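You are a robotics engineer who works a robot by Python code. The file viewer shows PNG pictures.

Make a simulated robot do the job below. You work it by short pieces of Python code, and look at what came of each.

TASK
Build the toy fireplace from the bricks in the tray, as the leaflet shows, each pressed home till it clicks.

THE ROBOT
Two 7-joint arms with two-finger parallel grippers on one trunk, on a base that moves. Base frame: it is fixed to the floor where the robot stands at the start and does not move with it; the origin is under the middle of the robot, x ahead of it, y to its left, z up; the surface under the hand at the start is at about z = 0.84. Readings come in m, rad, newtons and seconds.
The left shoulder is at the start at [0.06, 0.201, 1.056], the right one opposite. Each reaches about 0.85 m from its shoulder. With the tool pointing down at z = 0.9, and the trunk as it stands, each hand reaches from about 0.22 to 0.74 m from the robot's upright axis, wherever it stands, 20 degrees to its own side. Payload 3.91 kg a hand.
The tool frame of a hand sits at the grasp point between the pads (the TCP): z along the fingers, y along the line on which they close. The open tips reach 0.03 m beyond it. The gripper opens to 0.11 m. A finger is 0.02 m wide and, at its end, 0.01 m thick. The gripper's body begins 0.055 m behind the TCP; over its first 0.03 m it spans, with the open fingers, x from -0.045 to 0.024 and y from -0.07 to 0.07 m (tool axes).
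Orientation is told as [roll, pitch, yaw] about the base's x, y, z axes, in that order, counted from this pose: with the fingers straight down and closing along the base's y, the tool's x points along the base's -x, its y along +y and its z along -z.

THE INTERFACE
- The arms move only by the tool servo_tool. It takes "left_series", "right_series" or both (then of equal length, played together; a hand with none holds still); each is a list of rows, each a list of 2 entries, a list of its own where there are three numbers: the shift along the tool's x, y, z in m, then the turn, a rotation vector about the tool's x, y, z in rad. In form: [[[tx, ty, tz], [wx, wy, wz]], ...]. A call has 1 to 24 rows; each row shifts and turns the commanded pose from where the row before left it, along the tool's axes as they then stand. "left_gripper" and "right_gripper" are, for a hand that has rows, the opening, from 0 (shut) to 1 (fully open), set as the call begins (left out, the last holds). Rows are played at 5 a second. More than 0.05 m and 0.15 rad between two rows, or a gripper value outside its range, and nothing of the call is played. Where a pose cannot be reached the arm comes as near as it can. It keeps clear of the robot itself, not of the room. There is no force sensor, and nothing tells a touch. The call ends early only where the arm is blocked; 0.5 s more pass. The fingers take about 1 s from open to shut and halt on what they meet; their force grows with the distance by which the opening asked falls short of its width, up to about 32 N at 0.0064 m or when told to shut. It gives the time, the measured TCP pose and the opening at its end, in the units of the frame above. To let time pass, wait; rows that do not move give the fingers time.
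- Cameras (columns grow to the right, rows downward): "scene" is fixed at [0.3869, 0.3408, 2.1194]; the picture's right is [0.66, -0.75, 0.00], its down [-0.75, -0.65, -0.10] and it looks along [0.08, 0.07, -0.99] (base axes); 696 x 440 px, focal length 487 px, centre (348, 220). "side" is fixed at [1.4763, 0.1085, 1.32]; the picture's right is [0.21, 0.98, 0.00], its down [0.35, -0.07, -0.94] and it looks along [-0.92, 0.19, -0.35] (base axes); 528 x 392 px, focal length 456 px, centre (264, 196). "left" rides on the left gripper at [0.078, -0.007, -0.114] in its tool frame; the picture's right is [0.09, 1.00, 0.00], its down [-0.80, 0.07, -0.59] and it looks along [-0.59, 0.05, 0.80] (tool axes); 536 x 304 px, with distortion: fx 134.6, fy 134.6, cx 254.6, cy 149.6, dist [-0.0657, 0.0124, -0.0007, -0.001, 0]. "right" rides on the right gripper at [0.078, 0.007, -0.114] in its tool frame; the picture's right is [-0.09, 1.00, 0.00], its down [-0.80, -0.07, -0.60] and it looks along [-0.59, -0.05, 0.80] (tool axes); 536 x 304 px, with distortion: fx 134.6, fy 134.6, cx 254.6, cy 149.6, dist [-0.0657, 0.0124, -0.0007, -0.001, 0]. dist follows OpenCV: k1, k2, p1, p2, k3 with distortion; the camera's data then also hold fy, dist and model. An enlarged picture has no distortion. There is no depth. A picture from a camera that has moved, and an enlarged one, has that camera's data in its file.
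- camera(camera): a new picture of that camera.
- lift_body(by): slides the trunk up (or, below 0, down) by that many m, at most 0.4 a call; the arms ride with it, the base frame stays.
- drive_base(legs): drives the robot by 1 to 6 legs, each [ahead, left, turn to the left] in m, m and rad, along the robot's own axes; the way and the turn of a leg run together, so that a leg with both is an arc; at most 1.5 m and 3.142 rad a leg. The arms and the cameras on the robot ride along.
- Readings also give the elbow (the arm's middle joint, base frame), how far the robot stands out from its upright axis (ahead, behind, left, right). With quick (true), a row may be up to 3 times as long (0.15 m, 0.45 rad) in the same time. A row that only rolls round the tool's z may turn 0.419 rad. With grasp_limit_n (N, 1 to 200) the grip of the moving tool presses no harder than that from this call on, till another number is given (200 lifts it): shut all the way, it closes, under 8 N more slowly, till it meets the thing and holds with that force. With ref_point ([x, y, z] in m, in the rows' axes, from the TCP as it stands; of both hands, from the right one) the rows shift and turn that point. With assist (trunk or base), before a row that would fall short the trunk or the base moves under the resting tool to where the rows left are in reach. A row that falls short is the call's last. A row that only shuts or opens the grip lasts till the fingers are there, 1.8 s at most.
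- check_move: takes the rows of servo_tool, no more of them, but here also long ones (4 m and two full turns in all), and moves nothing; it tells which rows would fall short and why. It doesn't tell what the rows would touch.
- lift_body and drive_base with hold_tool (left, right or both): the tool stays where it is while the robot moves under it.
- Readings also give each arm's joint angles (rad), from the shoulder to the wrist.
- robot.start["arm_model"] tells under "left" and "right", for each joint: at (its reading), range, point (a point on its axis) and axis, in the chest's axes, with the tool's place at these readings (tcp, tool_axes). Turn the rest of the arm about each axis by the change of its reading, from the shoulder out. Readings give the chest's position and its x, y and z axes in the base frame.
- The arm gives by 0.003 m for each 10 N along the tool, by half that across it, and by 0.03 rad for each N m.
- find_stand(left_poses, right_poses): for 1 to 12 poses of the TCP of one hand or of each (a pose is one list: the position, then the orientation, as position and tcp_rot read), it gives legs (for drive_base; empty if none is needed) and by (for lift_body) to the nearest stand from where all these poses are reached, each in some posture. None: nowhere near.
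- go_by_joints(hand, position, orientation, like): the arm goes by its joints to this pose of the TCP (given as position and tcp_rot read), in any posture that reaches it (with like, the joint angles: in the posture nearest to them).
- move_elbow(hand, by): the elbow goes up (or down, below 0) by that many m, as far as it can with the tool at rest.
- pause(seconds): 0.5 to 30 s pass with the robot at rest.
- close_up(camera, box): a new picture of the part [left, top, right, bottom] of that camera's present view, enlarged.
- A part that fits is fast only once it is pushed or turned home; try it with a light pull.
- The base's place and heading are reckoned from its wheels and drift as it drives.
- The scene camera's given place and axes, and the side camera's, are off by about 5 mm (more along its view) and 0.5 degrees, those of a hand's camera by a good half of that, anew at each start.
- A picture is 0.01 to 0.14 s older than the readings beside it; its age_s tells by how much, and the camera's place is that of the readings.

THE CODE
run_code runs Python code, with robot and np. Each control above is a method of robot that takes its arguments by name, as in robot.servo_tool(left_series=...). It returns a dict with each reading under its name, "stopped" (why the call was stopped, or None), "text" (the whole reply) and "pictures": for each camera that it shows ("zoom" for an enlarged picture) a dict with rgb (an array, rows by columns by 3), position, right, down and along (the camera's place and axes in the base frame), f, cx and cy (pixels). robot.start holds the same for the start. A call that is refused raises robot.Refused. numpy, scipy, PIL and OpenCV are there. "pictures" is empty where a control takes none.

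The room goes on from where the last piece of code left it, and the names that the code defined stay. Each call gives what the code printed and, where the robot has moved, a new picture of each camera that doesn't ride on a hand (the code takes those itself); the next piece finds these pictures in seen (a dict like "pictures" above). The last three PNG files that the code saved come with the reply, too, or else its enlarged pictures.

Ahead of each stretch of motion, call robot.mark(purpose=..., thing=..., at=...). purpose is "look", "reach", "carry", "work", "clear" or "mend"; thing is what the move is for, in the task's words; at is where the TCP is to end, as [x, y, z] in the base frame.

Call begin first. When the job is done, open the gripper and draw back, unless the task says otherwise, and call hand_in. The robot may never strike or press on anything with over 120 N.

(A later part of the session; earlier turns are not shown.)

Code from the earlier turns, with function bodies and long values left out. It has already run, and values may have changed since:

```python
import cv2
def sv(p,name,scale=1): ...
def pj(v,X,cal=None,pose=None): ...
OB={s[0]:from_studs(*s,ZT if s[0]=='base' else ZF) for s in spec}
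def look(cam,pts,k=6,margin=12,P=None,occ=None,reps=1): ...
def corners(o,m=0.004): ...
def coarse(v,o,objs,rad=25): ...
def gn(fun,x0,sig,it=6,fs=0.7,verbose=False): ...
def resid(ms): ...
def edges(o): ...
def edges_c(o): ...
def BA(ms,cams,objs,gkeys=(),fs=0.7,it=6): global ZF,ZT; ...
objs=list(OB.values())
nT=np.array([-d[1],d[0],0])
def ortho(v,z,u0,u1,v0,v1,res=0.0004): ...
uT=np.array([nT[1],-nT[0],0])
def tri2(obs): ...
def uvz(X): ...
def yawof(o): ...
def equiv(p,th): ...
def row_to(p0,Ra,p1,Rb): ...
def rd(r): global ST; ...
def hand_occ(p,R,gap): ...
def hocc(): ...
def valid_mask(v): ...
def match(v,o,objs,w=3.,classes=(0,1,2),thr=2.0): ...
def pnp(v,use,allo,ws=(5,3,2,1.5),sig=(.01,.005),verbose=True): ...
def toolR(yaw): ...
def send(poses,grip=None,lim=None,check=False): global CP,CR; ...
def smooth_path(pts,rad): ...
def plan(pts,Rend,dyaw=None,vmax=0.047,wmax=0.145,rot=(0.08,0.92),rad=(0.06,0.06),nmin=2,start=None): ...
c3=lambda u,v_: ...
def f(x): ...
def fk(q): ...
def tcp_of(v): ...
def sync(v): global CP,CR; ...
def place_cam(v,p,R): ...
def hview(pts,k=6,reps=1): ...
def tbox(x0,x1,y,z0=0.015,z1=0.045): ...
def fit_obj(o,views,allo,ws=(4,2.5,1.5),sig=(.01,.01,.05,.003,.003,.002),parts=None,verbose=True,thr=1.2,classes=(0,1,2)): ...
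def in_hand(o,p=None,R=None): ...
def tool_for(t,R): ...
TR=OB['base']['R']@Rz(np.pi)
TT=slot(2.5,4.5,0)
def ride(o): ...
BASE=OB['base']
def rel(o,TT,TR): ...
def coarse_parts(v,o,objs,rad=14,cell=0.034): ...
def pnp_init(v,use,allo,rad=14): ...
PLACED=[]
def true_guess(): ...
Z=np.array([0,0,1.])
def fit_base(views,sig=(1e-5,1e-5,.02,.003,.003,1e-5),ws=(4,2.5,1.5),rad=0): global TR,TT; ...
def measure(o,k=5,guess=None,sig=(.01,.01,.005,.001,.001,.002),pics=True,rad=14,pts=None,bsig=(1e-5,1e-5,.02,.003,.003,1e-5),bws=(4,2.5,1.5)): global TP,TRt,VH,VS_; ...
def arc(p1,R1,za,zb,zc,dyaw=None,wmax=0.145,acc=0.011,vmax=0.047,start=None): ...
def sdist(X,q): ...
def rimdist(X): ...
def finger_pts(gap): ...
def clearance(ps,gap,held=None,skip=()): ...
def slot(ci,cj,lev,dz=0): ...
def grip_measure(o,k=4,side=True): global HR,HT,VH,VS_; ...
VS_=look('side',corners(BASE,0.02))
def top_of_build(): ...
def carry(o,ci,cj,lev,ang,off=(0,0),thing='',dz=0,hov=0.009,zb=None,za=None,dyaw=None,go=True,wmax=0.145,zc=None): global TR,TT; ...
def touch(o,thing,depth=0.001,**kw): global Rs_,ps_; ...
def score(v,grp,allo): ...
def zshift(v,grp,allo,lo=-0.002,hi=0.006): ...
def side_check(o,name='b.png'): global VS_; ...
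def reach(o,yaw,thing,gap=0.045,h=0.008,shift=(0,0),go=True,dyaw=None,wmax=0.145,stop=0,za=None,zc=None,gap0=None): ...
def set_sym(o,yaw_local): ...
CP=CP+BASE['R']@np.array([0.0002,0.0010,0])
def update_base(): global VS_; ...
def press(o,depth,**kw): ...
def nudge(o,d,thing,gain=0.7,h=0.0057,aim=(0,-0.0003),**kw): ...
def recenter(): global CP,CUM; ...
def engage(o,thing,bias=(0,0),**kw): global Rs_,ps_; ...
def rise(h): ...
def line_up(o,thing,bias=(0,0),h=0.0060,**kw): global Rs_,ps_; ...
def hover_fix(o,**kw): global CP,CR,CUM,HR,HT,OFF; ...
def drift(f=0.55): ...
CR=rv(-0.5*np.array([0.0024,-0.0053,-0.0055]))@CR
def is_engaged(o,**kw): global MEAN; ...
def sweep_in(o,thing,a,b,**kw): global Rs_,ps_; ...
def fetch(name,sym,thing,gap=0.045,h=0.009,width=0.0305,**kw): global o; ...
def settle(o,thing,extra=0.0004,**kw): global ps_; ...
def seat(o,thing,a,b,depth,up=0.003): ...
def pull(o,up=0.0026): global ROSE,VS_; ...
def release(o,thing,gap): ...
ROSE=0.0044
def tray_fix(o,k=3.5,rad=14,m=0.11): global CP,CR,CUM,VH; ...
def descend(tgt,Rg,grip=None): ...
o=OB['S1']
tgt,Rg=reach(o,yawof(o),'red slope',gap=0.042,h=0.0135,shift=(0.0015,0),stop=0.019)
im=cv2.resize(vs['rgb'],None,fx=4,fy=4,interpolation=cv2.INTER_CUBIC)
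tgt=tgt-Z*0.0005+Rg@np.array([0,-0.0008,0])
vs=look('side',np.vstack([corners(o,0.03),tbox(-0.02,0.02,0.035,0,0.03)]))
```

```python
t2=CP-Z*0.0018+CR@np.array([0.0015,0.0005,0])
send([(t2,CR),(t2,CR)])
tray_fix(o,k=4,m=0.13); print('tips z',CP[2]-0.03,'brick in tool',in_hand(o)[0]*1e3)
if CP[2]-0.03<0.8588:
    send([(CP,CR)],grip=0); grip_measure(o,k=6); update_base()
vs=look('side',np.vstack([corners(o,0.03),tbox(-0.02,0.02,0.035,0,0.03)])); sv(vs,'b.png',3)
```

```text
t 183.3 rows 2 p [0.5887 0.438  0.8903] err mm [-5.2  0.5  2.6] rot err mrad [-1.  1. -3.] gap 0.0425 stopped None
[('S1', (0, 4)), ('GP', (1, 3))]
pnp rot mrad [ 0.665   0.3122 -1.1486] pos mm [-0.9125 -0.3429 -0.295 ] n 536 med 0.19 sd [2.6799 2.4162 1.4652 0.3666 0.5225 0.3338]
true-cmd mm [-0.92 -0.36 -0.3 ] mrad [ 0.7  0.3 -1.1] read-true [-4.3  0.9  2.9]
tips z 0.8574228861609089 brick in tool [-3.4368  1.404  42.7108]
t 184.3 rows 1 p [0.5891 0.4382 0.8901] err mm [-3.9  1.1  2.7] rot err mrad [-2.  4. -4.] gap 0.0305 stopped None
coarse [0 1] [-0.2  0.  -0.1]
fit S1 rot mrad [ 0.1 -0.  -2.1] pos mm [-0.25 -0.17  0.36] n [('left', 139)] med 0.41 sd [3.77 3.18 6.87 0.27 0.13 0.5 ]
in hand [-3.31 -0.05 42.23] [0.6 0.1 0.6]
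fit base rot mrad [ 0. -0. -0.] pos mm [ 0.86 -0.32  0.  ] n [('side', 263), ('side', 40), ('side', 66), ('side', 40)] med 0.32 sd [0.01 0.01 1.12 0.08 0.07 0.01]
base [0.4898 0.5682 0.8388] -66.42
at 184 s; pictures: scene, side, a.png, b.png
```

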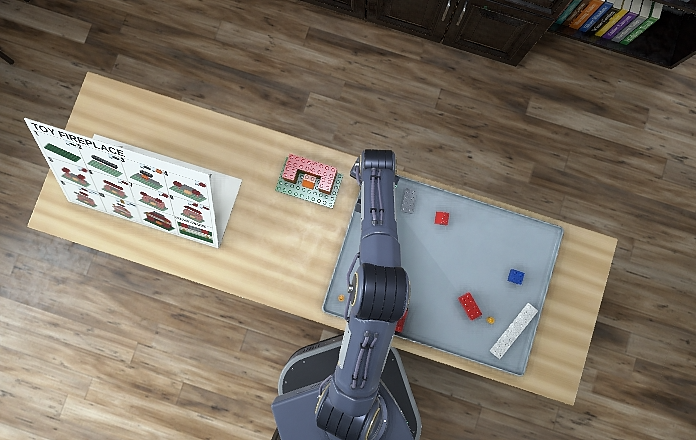

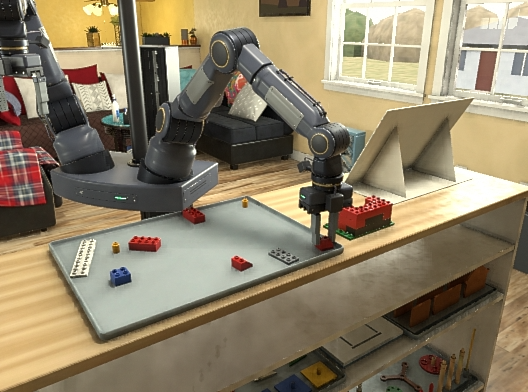

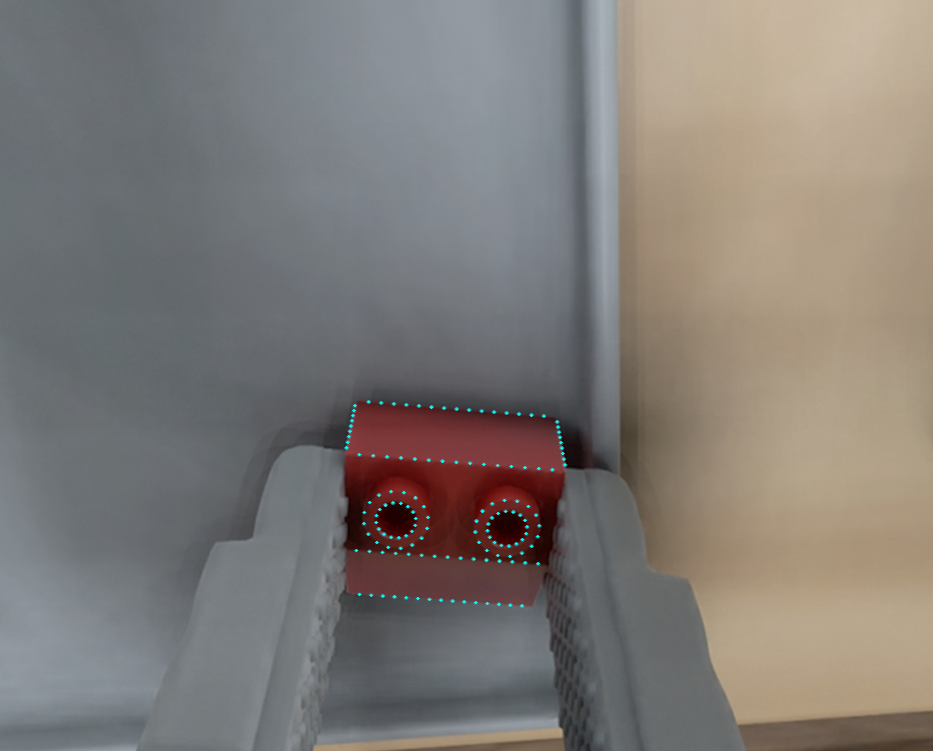

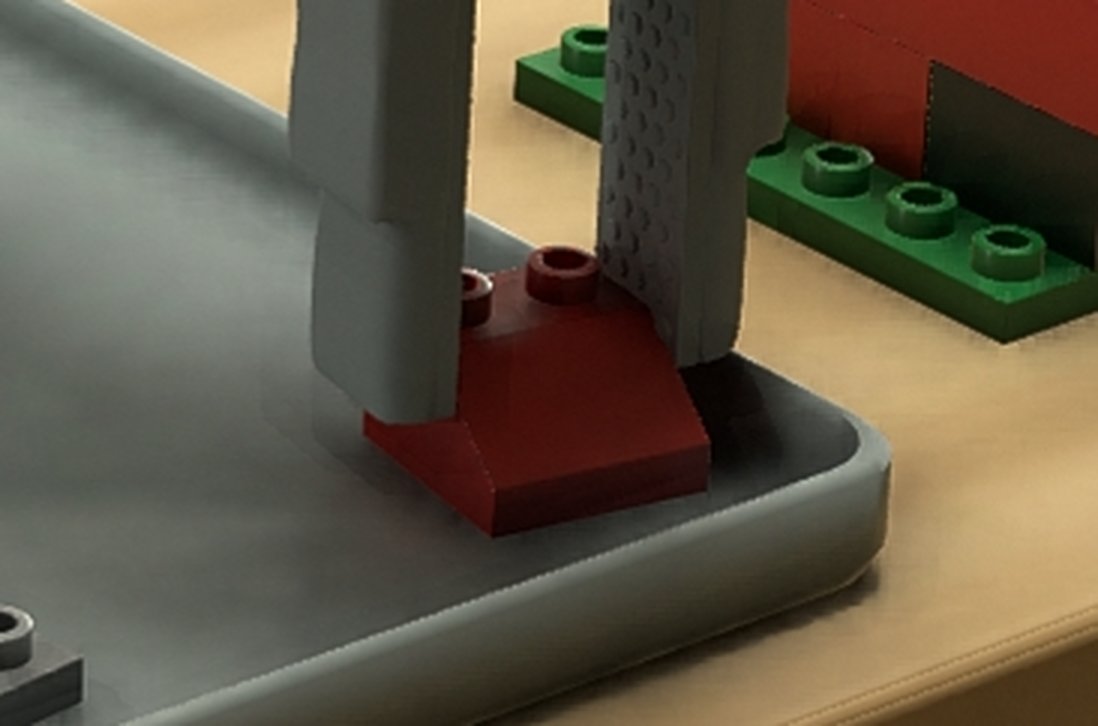

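```python
recenter()
ps=carry(o,1.5,4.5,3,np.pi,thing='red slope',hov=0.009,za=0.942,zc=0.982,go=False)
carry(o,1.5,4.5,3,np.pi,thing='red slope',hov=0.009,za=0.942,zc=0.982)
d,w=hover_fix(o)
d,w=line_up(o,'red slope',bias=(0,-0.0005))
```

```text
18 yaw [  0.   -0.  113.6] rim:4 rim:8 rim:26 rim:47 R4:64 R4:53 R4:41 R4:33 R4:33 R4:33 R4:33 R4:33 R4:32 R4:30 R1:27 R1:19 R1:9 R1:5
every row is in reach
18 yaw [  0.   -0.  113.6] rim:4 rim:8 rim:26 rim:47 R4:64 R4:53 R4:41 R4:33 R4:33 R4:33 R4:33 R4:33 R4:32 R4:30 R1:27 R1:19 R1:9 R1:5
every row is in reach
t 188.4 rows 18 p [0.4959 0.6243 0.9568] err mm [-5.4  2.4  2.8] rot err mrad [ 2. -4.  1.] gap 0.0305 stopped None
q [ 1.166  0.733 -0.763  0.813  0.534  1.379  0.815]
fit base rot mrad [ 0.  -0.  -0.1] pos mm [-0.04  0.03  0.  ] n [('side', 471), ('side', 40), ('side', 66), ('side', 40)] med 0.3 sd [0.01 0.01 1.02 0.07 0.06 0.01]
pnp rot mrad [ 0.4171 -0.958   1.8315] pos mm [-1.4693  1.1546  0.9575] n 1758 med 0.44 sd [0.6504 0.6521 0.4606 0.1206 0.1223 0.1003]
fit S1 rot mrad [-0.3  0.3 -0.3] pos mm [-0.15  0.09 -0.34] n [('left', 142), ('side', 115)] med 0.27 sd [4.61 5.99 4.21 0.11 0.09 0.14]
true-cmd mm [-1.49  1.13  0.95] mrad [ 0.4 -1.   1.8] in hand [-3.45  0.06 42.57]
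offset from seat (u,v,z) mm [-1.73 -0.96  9.61] rot mrad [ 0.7 -0.1  1.7]
true-raw uvz [-2.52 -0.71  2.15]
t 188.9 rows 2 p [0.497  0.6235 0.953 ] err mm [-3.1  0.9  1.7] rot err mrad [ 1. -4.  1.] gap 0.0305 stopped None
fit base rot mrad [ 0.  -0.  -0.4] pos mm [0.03 0.02 0.  ] n [('side', 468), ('side', 40), ('side', 66), ('side', 40)] med 0.3 sd [0.01 0.01 1.03 0.07 0.06 0.01]
pnp rot mrad [-1.0117 -1.1916 -0.0476] pos mm [ 0.9378 -0.5606  0.1072] n 1712 med 0.45 sd [0.6443 0.6502 0.4631 0.1184 0.1184 0.0974]
fit S1 rot mrad [-2.6  0.4 -0.3] pos mm [ 0.05 -0.05  0.06] n [('left', 142), ('side', 115)] med 0.32 sd [4.78 6.01 4.23 0.11 0.09 0.15]
true-cmd mm [ 1.08 -0.67 -0.01] mrad [-1.  -1.2 -0. ] in hand [-3.36  0.04 42.51]
offset from seat (u,v,z) mm [-0.03 -0.1   6.05] rot mrad [-0.7 -3.7  0. ]
true-raw uvz [-1.48  0.01  2.14]
at 189 s; pictures: scene, side, a.png, b.png
```

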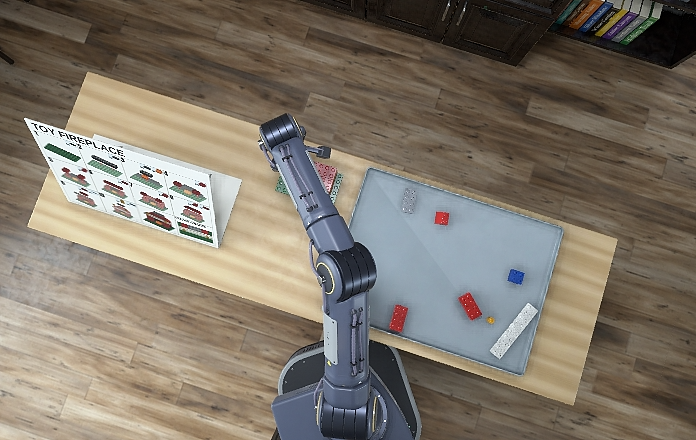

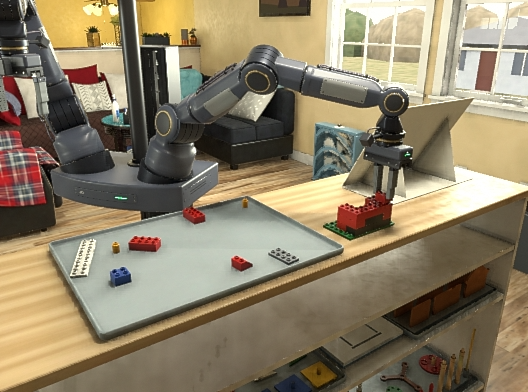

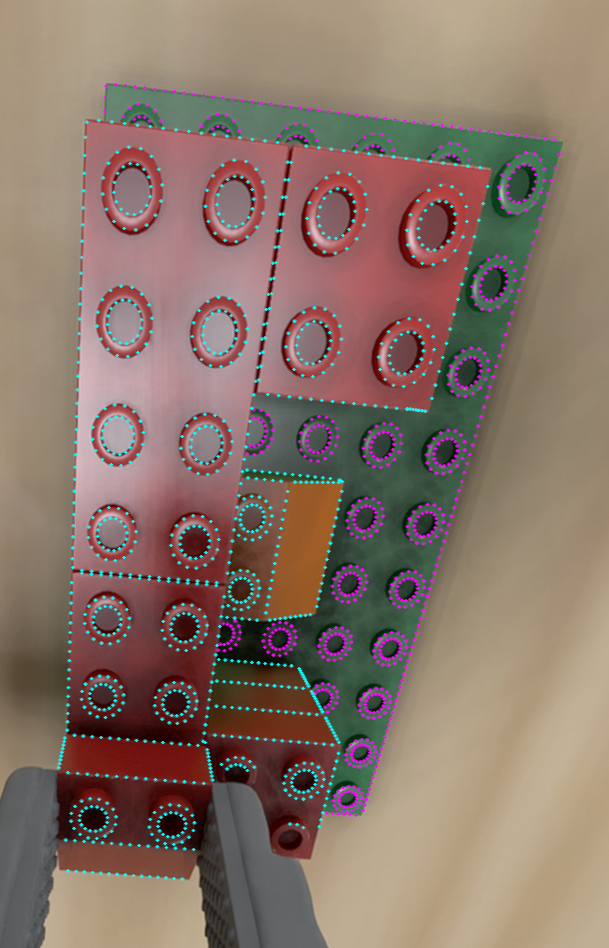

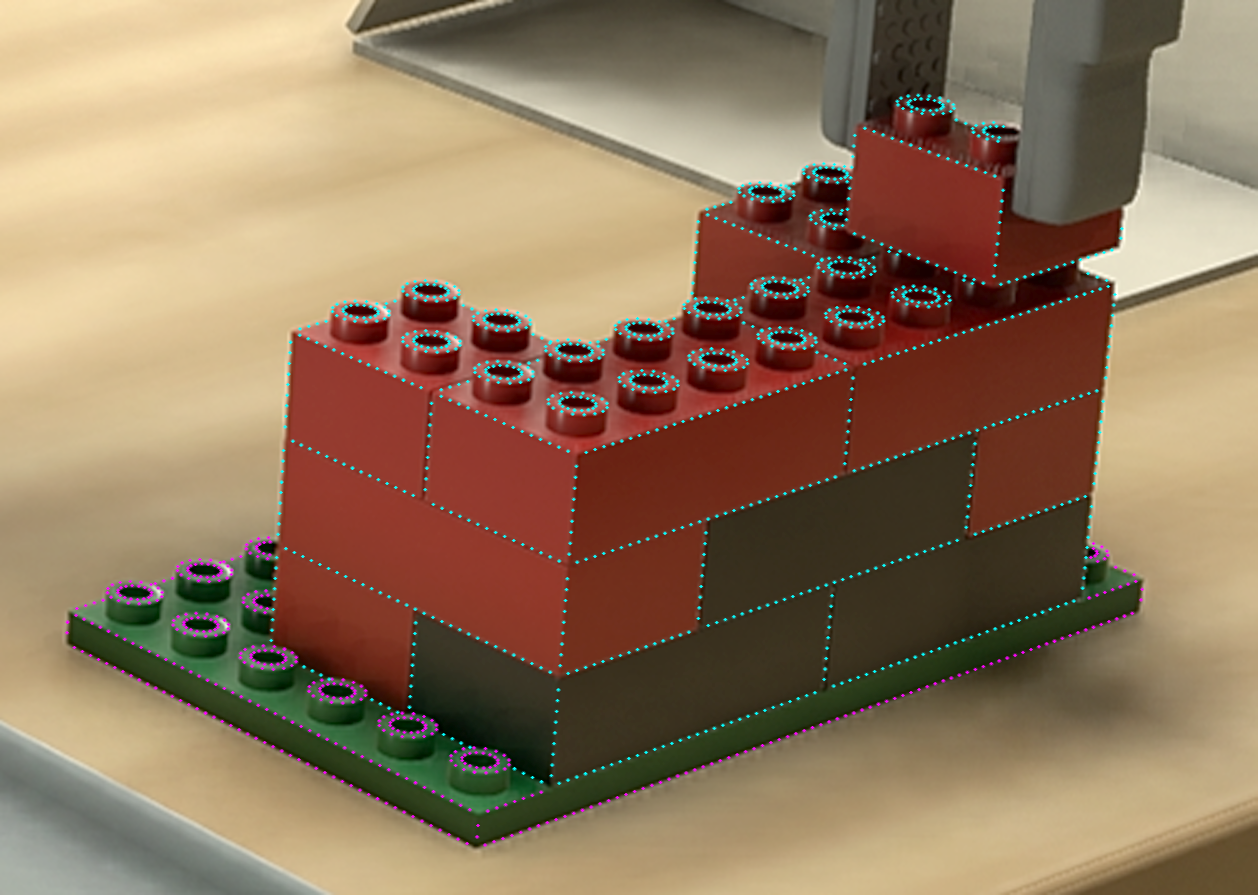

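```python
seat(o,'red slope',(-0.0001,0.0),(-0.0003,-0.0003),0.007,up=0.003)
```

```text
t 190.0 rows 5 p [0.4965 0.6232 0.9507] err mm [-4.5  1.2  3.9] rot err mrad [-2. -6.  1.] gap 0.0305 stopped None
fit base rot mrad [ 0. -0. -0.] pos mm [ 0.02 -0.02  0.  ] n [('side', 471), ('side', 40), ('side', 66), ('side', 40)] med 0.28 sd [0.01 0.01 1.04 0.07 0.06 0.01]
pnp rot mrad [ 2.3493  0.0868 -0.2442] pos mm [0.2787 0.5931 0.3627] n 1721 med 0.45 sd [0.6327 0.6342 0.4571 0.114  0.115  0.0955]
fit S1 rot mrad [-0.8  0.8  0.1] pos mm [-0.05  0.06  0.01] n [('left', 141), ('side', 115)] med 0.3 sd [4.76 5.93 4.22 0.11 0.09 0.15]
true-cmd mm [0.04 0.56 2.79] mrad [-2.3 -3.4 -0.2] in hand [-3.43  0.08 42.5 ]
offset from seat (u,v,z) mm [-0.74  0.01  4.29] rot mrad [ 1.1 -3.8 -0.1]
true-raw uvz [-1.97  0.27  4.93]
engaged False
t 191.0 rows 4 p [0.4981 0.6221 0.9501] err mm [-3.3  1.2  3.3] rot err mrad [ 1. -3.  1.] gap 0.0305 stopped None
fit base rot mrad [-0.  -0.  -0.3] pos mm [-0.02 -0.26  0.  ] n [('side', 469), ('side', 40), ('side', 66), ('side', 40)] med 0.29 sd [0.01 0.01 1.06 0.07 0.06 0.01]
pnp rot mrad [0.5265 0.1562 0.0252] pos mm [-0.8338  0.7259  0.1353] n 1695 med 0.44 sd [0.6317 0.6339 0.4608 0.1129 0.1143 0.0953]
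fit S1 rot mrad [-0.4  0.9  0.2] pos mm [-0.07  0.06 -0.04] n [('left', 141), ('side', 115)] med 0.34 sd [4.75 6.08 4.24 0.11 0.09 0.15]
true-cmd mm [0.06 0.42 1.84] mrad [-1.3  0.1  0. ] in hand [-3.45  0.09 42.55]
offset from seat (u,v,z) mm [ 0.17 -0.07  3.29] rot mrad [-1.6 -1.1  0.6]
true-raw uvz [-1.84  0.24  3.98]
engaged True
t 191.8 rows 3 p [0.4983 0.622  0.9468] err mm [-3.1  1.1  8.5] rot err mrad [ 1. -5. -0.] gap 0.0305 stopped None
drop mm 3.3
fit base rot mrad [-0.  -0.   0.3] pos mm [-0.   -0.03  0.  ] n [('side', 470), ('side', 40), ('side', 66), ('side', 40)] med 0.28 sd [0.01 0.01 1.06 0.07 0.06 0.01]
pnp rot mrad [ 1.4981 -1.1479  0.5873] pos mm [-1.335   0.7032  0.2489] n 1686 med 0.42 sd [0.6254 0.6163 0.4504 0.1086 0.1117 0.0901]
fit S1 rot mrad [ 1.2  1.3 -0.2] pos mm [-0.08  0.08  0.01] n [('left', 142), ('side', 107)] med 0.29 sd [4.79 6.1  4.25 0.11 0.1  0.15]
true-cmd mm [-0.13  0.39  7.17] mrad [-0.4 -3.4 -0.4] in hand [-3.48  0.09 42.5 ]
offset from seat (u,v,z) mm [ 0.09 -0.08  0.17] rot mrad [ 2.3 -0.1 -0.5]
home True
t 192.9 rows 3 p [0.4973 0.6206 0.9484] err mm [-4.1 -0.3  0.1] rot err mrad [ 0. -2. -0.] gap 0.0305 stopped None
side view: build rose mm (np.float64(2.2), np.float64(-0.8), 2.76)
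holds True
at 193 s; pictures: scene, side, a.png, b.png, c.png
```

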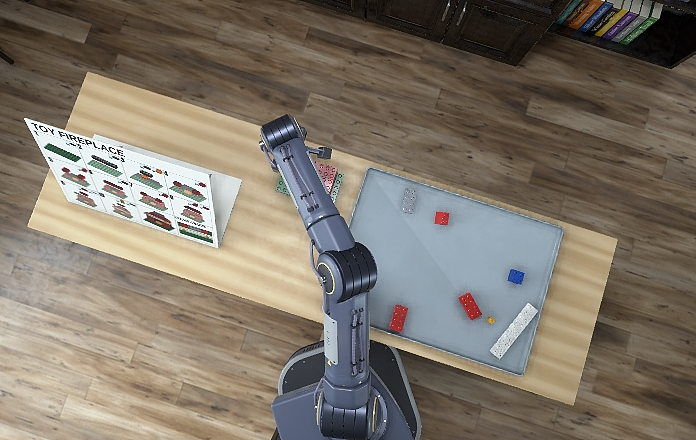

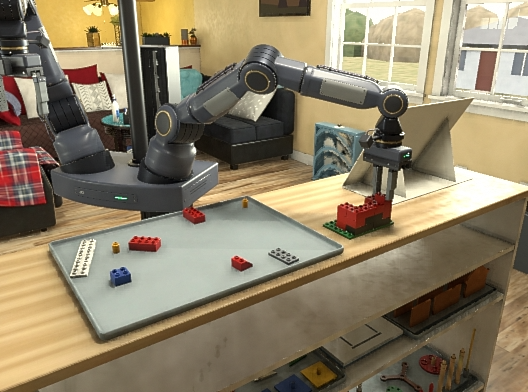

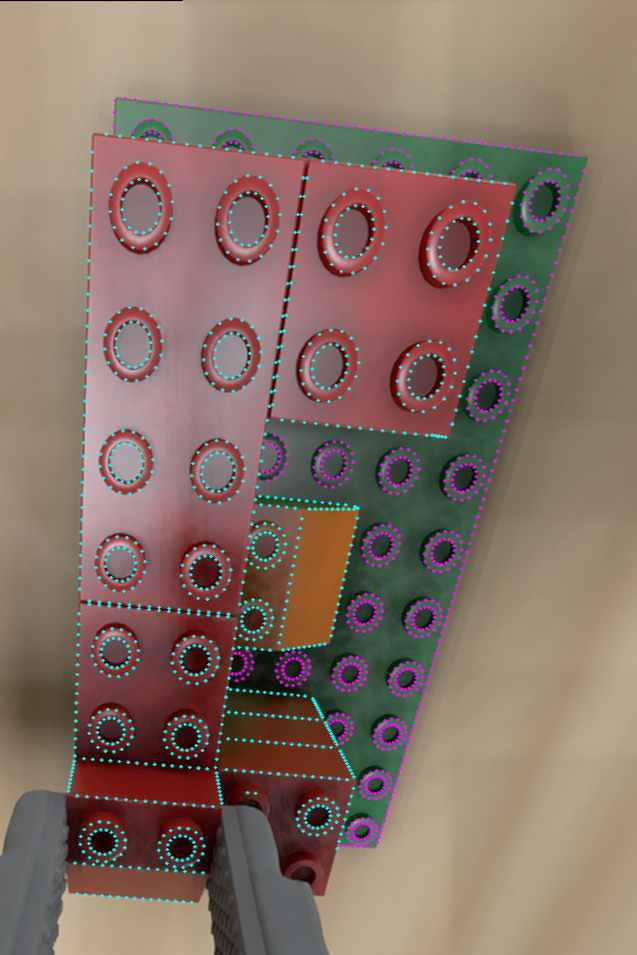

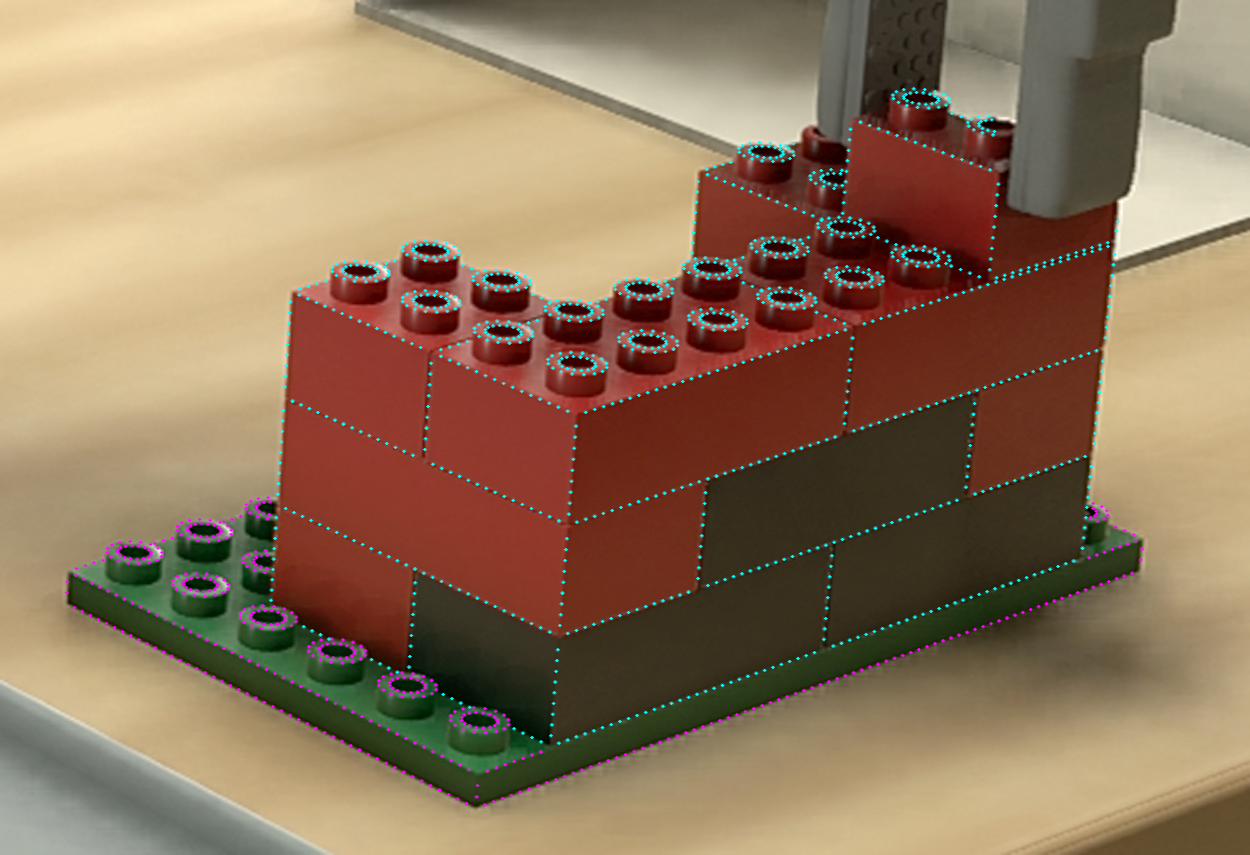

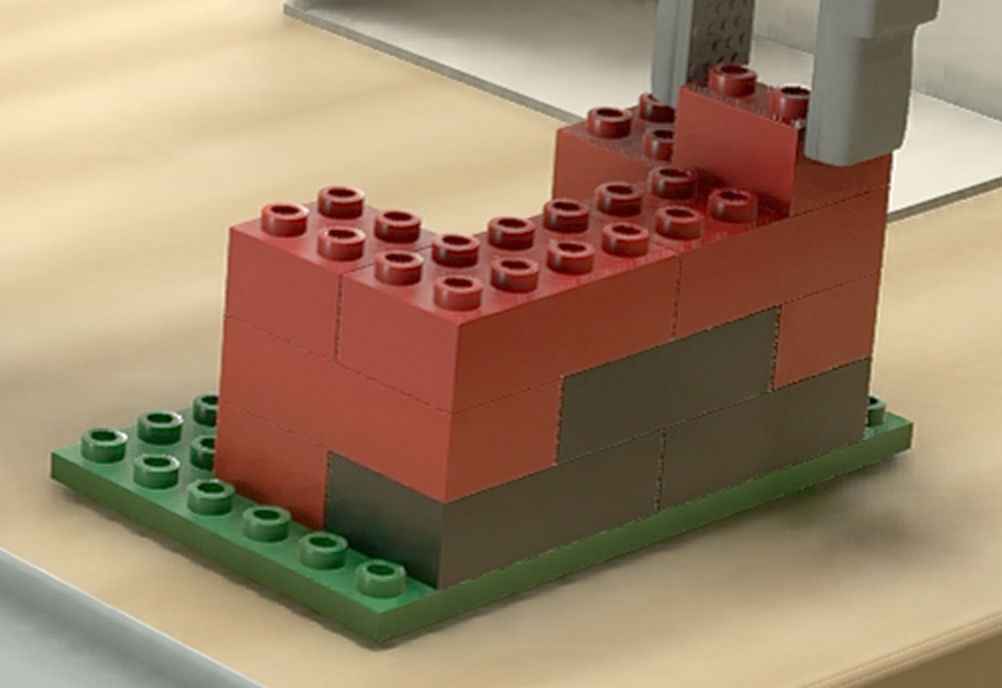

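```python
release(o,'red slope',0.044)
fetch('R5',0,'red 2x4 brick',h=0.0085,gap=0.046)
carry(o,4.5,4.5,3,np.pi,off=(0.006,0),thing='red 2x4 brick',hov=0.009)
d,w=hover_fix(o)
d,w=line_up(o,'red 2x4 brick',bias=(0.0003,0.0003))
```

```text
t 194.2 rows 2 p [0.4976 0.6208 0.9467] err mm [-3.8 -0.1  1.6] rot err mrad [-2. -3. -0.] gap 0.0305 stopped None
t 195.1 rows 1 p [0.4978 0.6206 0.9457] err mm [-3.6 -0.3  0.6] rot err mrad [-2. -1. -2.] gap 0.0445 stopped None
20 yaw 70.2 S1:7 S1:11 S1:18 S1:38 R4:46 Q3:49 Q3:76 rim:97 rim:109 GP:112 S2:118 R6:114 R5:104 R5:82 R5:62 R5:37 R5:18 R5:8 R5:7 R5:7
every row is in reach
t 199.5 rows 20 p [0.5127 0.042  0.8844] err mm [-5.9  1.   1.2] rot err mrad [-0. -3. -1.] gap 0.0464 stopped None
q [-0.22   0.55  -0.548  1.923 -0.106  0.646  1.588]
t 200.7 rows 1 p [0.514  0.042  0.8842] err mm [-4.6  1.   1. ] rot err mrad [ 0. -2. -1.] gap 0.0302 stopped None
coarse [-1  2] [-0.3 -0.2 -0.4]
fit R5 rot mrad [-0.6 -0.1 -4.8] pos mm [ 0.06  0.41 -0.99] n [('left', 337)] med 0.35 sd [2.9  3.52 2.31 0.07 0.14 0.24]
in hand [-0.7  -0.06 39.1 ] [0.4 0.6 4.8]
fit base rot mrad [ 0.  -0.  -1.3] pos mm [ 0.36 -0.04  0.  ] n [('side', 468), ('side', 40), ('side', 66), ('side', 40)] med 0.29 sd [0.01 0.01 1.01 0.07 0.06 0.01]
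base [0.4894 0.5666 0.8388] -66.52
19 yaw [  0.   -0.  113.8] C2:19 C2:19 C2:28 C2:54 C2:91 R6:130 R6:127 S2:125 GP:117 rim:114 rim:99 Q3:74 Q3:49 R4:46 S1:42 S1:20 S1:8 S1:6 R1:5
every row is in reach
t 205.0 rows 19 p [0.5183 0.5733 0.9539] err mm [-3.1  0.1  3.1] rot err mrad [-1. -3.  3.] gap 0.0302 stopped None
q [ 0.984  0.66  -0.803  0.998  0.485  1.288  0.88 ]
fit base rot mrad [-0.  -0.  -0.4] pos mm [ 0.04 -0.04  0.  ] n [('side', 469), ('side', 40), ('side', 66), ('side', 40)] med 0.31 sd [0.01 0.01 1.13 0.08 0.06 0.01]
pnp rot mrad [-2.4498 -0.6071  3.2047] pos mm [ 0.448  -0.8111  2.0459] n 1248 med 0.37 sd [0.9036 0.8259 0.6381 0.159  0.1803 0.1468]
fit R5 rot mrad [ 0.3 -0.8  0.5] pos mm [-0.03  0.02  0.07] n [('left', 337), ('side', 248)] med 0.31 sd [3.24 4.54 2.06 0.07 0.06 0.09]
true-cmd mm [ 0.29 -1.21  1.85] mrad [-2.4 -0.6  3.2] in hand [-0.73 -0.06 39.02]
offset from seat (u,v,z) mm [ 7.23 -0.26 10.92] rot mrad [ 0.4 -2.5  4.1]
true-raw uvz [-0.14  0.01  3.05]
t 205.8 rows 3 p [0.5169 0.5796 0.9482] err mm [-2.9  2.   0.4] rot err mrad [-1. -4.  4.] gap 0.0302 stopped None
fit base rot mrad [-0.  -0.  -0.6] pos mm [0.09 0.01 0.  ] n [('side', 472), ('side', 40), ('side', 66), ('side', 40)] med 0.31 sd [0.01 0.01 1.15 0.08 0.07 0.01]
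pnp rot mrad [-2.155  -1.937   2.3875] pos mm [1.1861 0.0918 0.148 ] n 1291 med 0.38 sd [0.8595 0.7756 0.6289 0.1428 0.1659 0.1412]
fit R5 rot mrad [2.6 1.5 0.4] pos mm [-0.04  0.09 -0.12] n [('left', 335), ('side', 246)] med 0.36 sd [3.35 4.72 2.09 0.08 0.07 0.09]
true-cmd mm [ 1.24 -0.24 -0.08] mrad [-2.2 -1.9  2.4] in hand [-0.85 -0.06 39.15]
offset from seat (u,v,z) mm [1.87 1.21 5.8 ] rot mrad [0.6 0.3 3.3]
true-raw uvz [0.57 1.05 2.97]
at 206 s; pictures: scene, side, a.png, b.png
```

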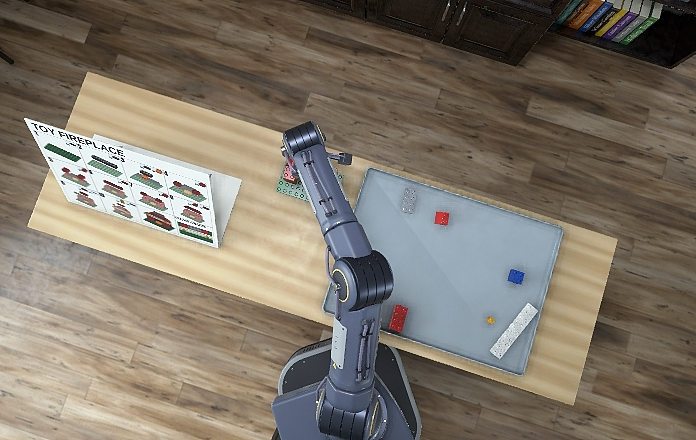

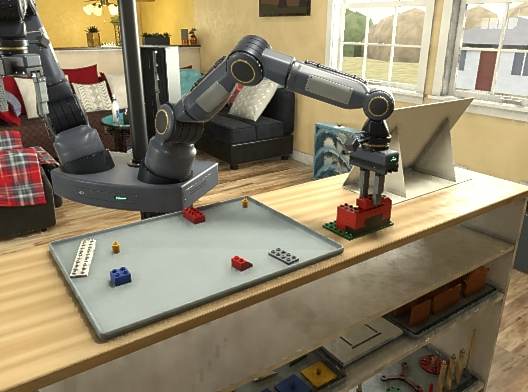

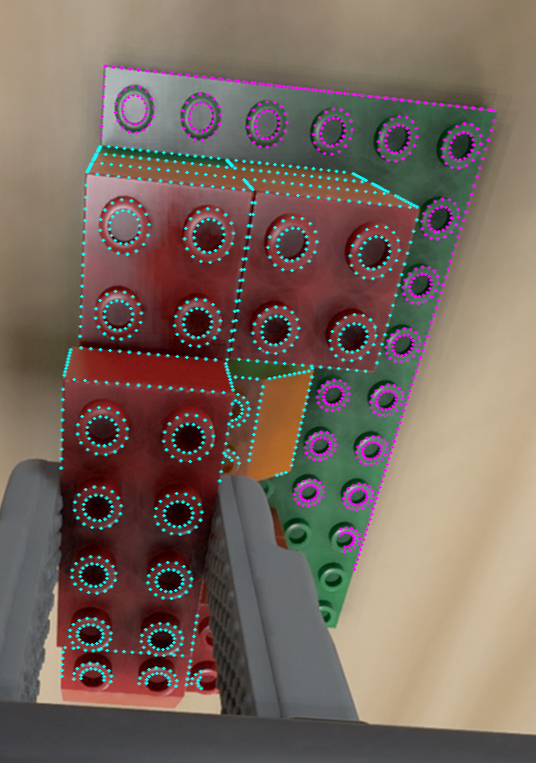

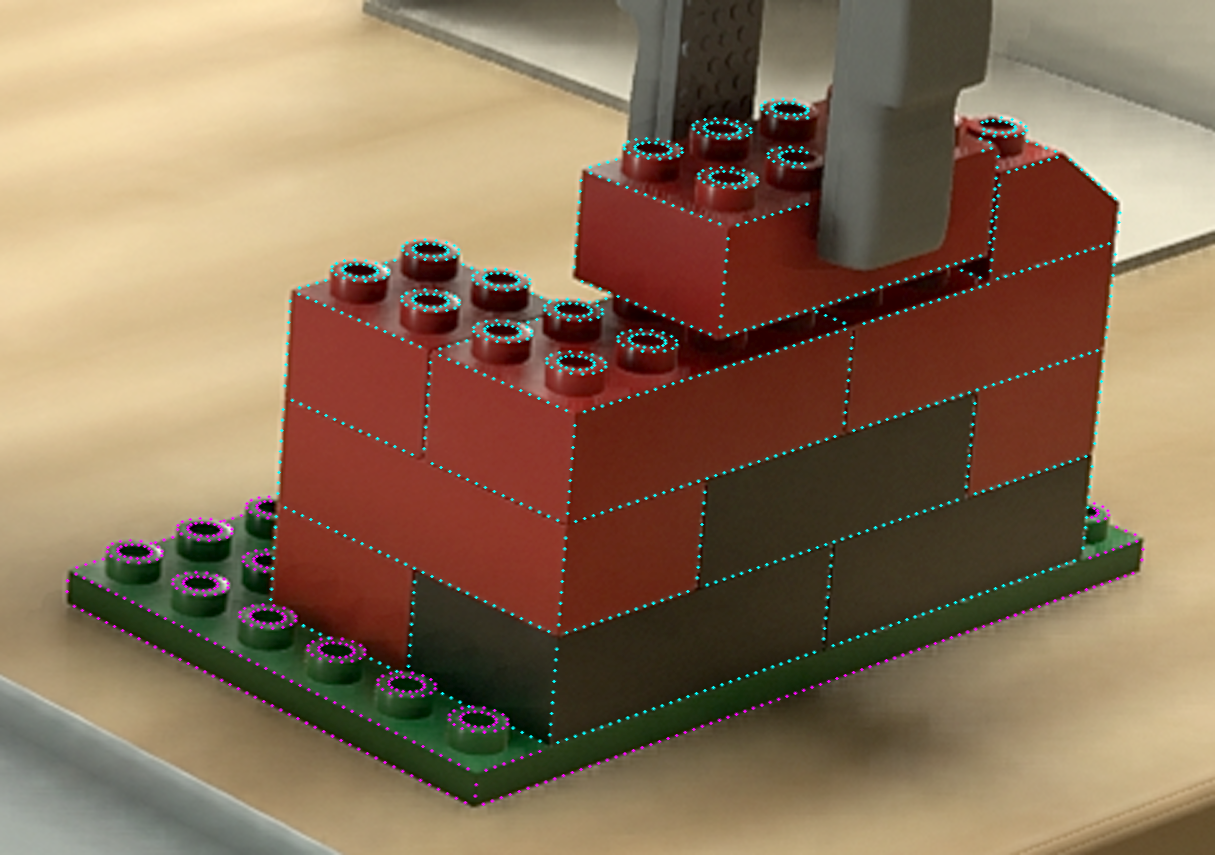

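```python
seat(o,'red 2x4 brick',(-0.0003,0.0010),(-0.0005,-0.0005),0.0125)
```

```text
t 207.3 rows 6 p [0.5134 0.5807 0.9459] err mm [-5.1  1.9  2.5] rot err mrad [ 4. -7. -5.] gap 0.0302 stopped None
fit base rot mrad [-0.  -0.  -5.3] pos mm [-1.78  1.88  0.  ] n [('side', 473), ('side', 40), ('side', 66), ('side', 40)] med 0.3 sd [0.01 0.01 1.14 0.08 0.07 0.01]
pnp rot mrad [0.2799 0.8923 0.9358] pos mm [ 0.0985  1.7406 -0.1426] n 1307 med 0.39 sd [0.82   0.7617 0.5944 0.1393 0.1544 0.1317]
fit R5 rot mrad [-0.6 -0.3  0.4] pos mm [ 0.02 -0.11  0.17] n [('left', 335), ('side', 248)] med 0.34 sd [3.24 4.66 2.11 0.08 0.06 0.09]
true-cmd mm [-1.07  1.33  1.91] mrad [ 3.6 -3.7 -5.7] in hand [-0.74 -0.04 38.98]
offset from seat (u,v,z) mm [0.16 0.1  3.58] rot mrad [4.9 1.2 0. ]
true-raw uvz [-1.07  0.6   4.88]
engaged True
t 208.4 rows 4 p [0.5137 0.5811 0.9435] err mm [-4.8  2.3 14.1] rot err mrad [ 7. -8. -5.] gap 0.0302 stopped None
drop mm 2.4
fit base rot mrad [-0.  -0.  -0.7] pos mm [0.06 0.02 0.  ] n [('side', 473), ('side', 40), ('side', 66), ('side', 40)] med 0.3 sd [0.01 0.01 1.19 0.08 0.07 0.01]
pnp rot mrad [-0.2571  0.548   0.8331] pos mm [-0.24    1.3032 -0.9509] n 1283 med 0.38 sd [0.838  0.7595 0.6135 0.1355 0.1552 0.1284]
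fit R5 rot mrad [-0.7  0.8  0.5] pos mm [ 0.03 -0.05  0.12] n [('left', 339), ('side', 239)] med 0.3 sd [3.22 4.7  2.06 0.08 0.07 0.09]
true-cmd mm [-1.06  1.23 12.65] mrad [ 5.7 -5.1 -5.8] in hand [-0.8  -0.06 39.02]
offset from seat (u,v,z) mm [0.11 0.12 0.28] rot mrad [6.  2.9 0.7]
home True
t 209.3 rows 3 p [0.5136 0.5808 0.9436] err mm [-4.9  2.  -1.3] rot err mrad [ 3. -4. -3.] gap 0.0302 stopped None
side view: build rose mm (np.float64(0.4), np.float64(-0.6), 2.84)
holds False
at 209 s; pictures: scene, side, a.png, b.png, c.png
```

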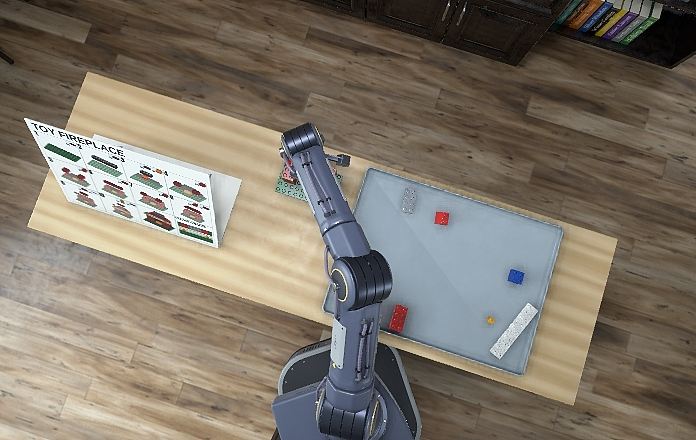

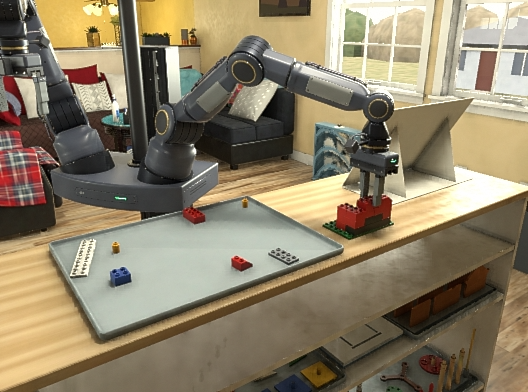

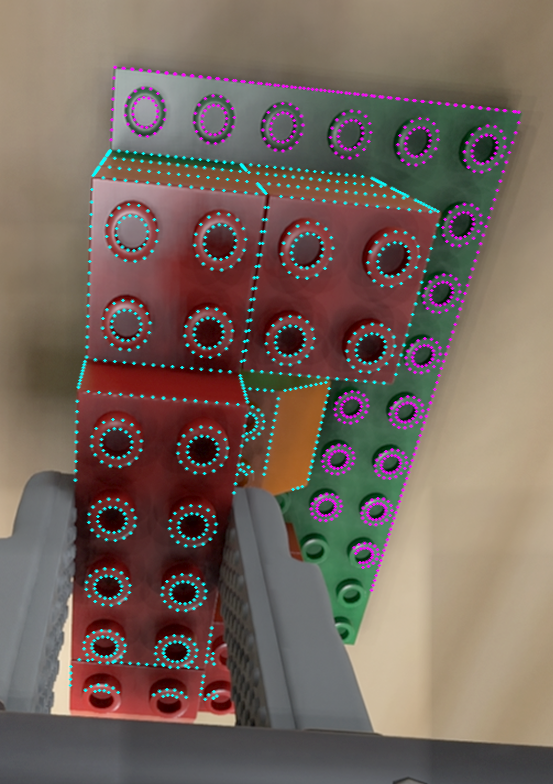

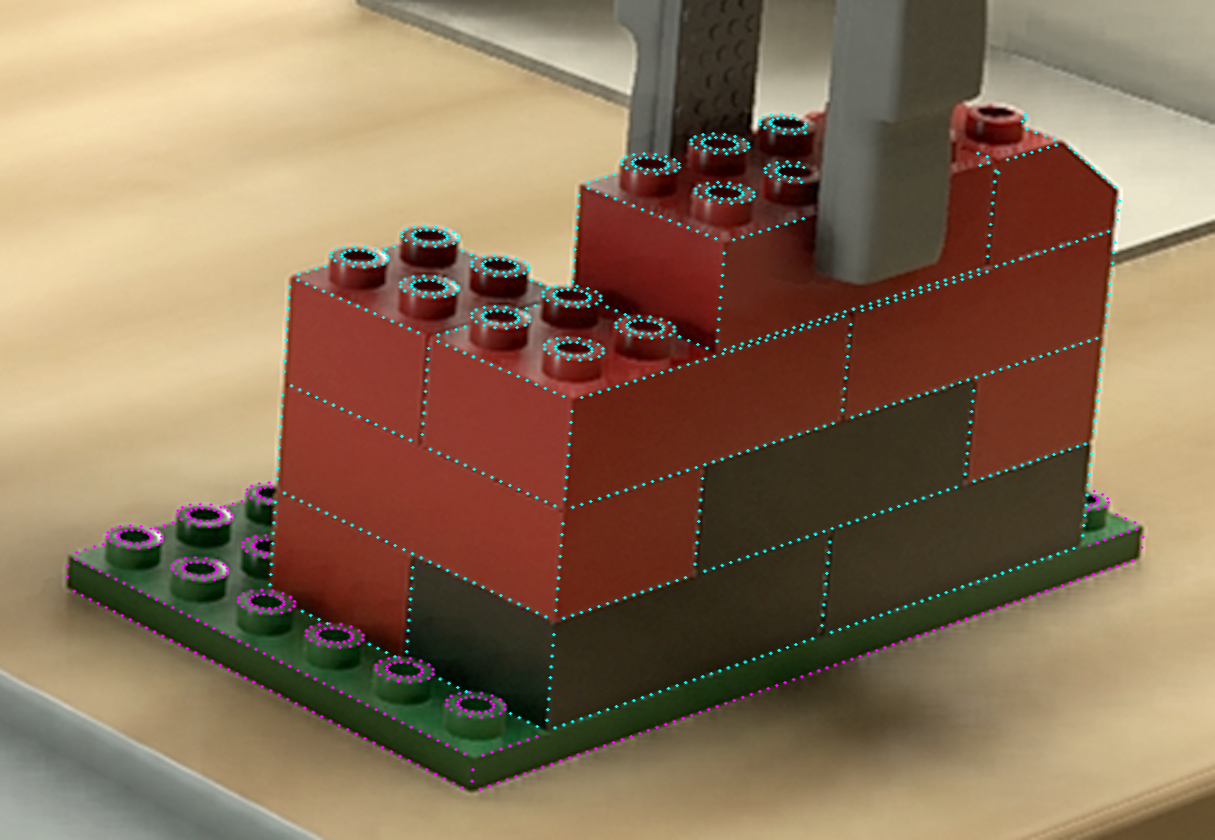

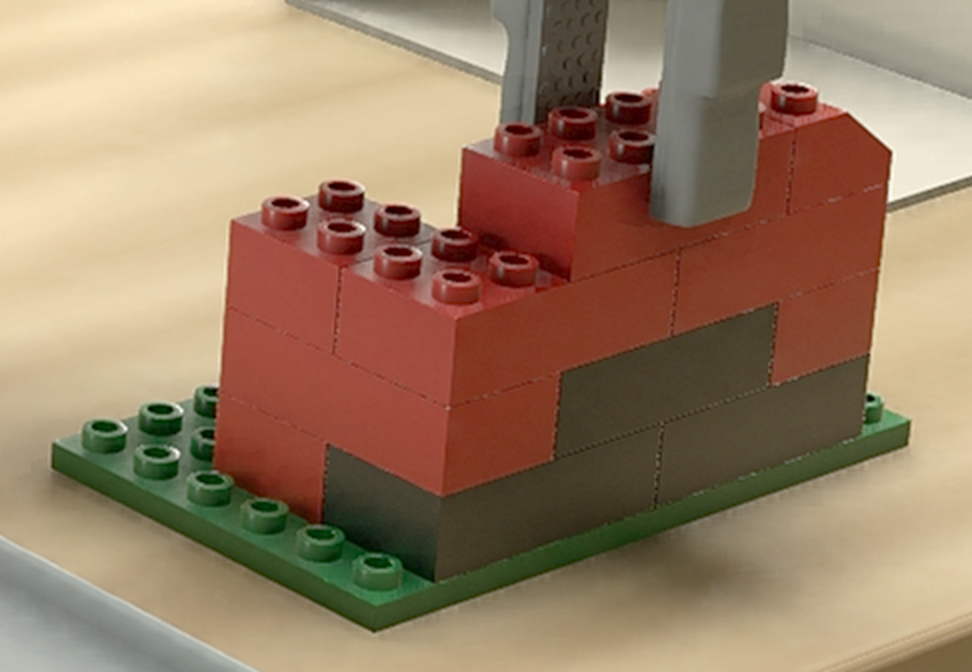

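```python
def pull_more(o,dz=0.002):
    global VS_,ROSE
    send([(CP+Z*dz*0.6,CR),(CP+Z*dz,CR)])
    o['t']=TT.copy(); o['R']=TR.copy(); p,R=true_guess()
    VS_=look('side',np.vstack([corners(BASE),corners(o,0.01)]+[corners(q) for q in PLACED]),occ=hand_occ(p,R,ST['gap']))
    a=zshift(VS_,[BASE]+PLACED,objs); b=zshift(VS_,[o],objs); print('side view: build rose mm',a,'brick',b); ROSE=a[0]*1e-3
    sv((255*(VS_['rgb']/255.)**0.6).astype(np.uint8),'c.png',2)
    return a[0]>0.9
print(pull_more(o))
```

```text
t 209.9 rows 2 p [0.513  0.5798 0.9446] err mm [-5.5  1.  -2.3] rot err mrad [ 2. -2. -3.] gap 0.0302 stopped None
side view: build rose mm (np.float64(3.2), np.float64(-1.2), 2.69) brick (np.float64(3.0), np.float64(-1.0), 2.7)
True
at 210 s; pictures: scene, side, c.png
```

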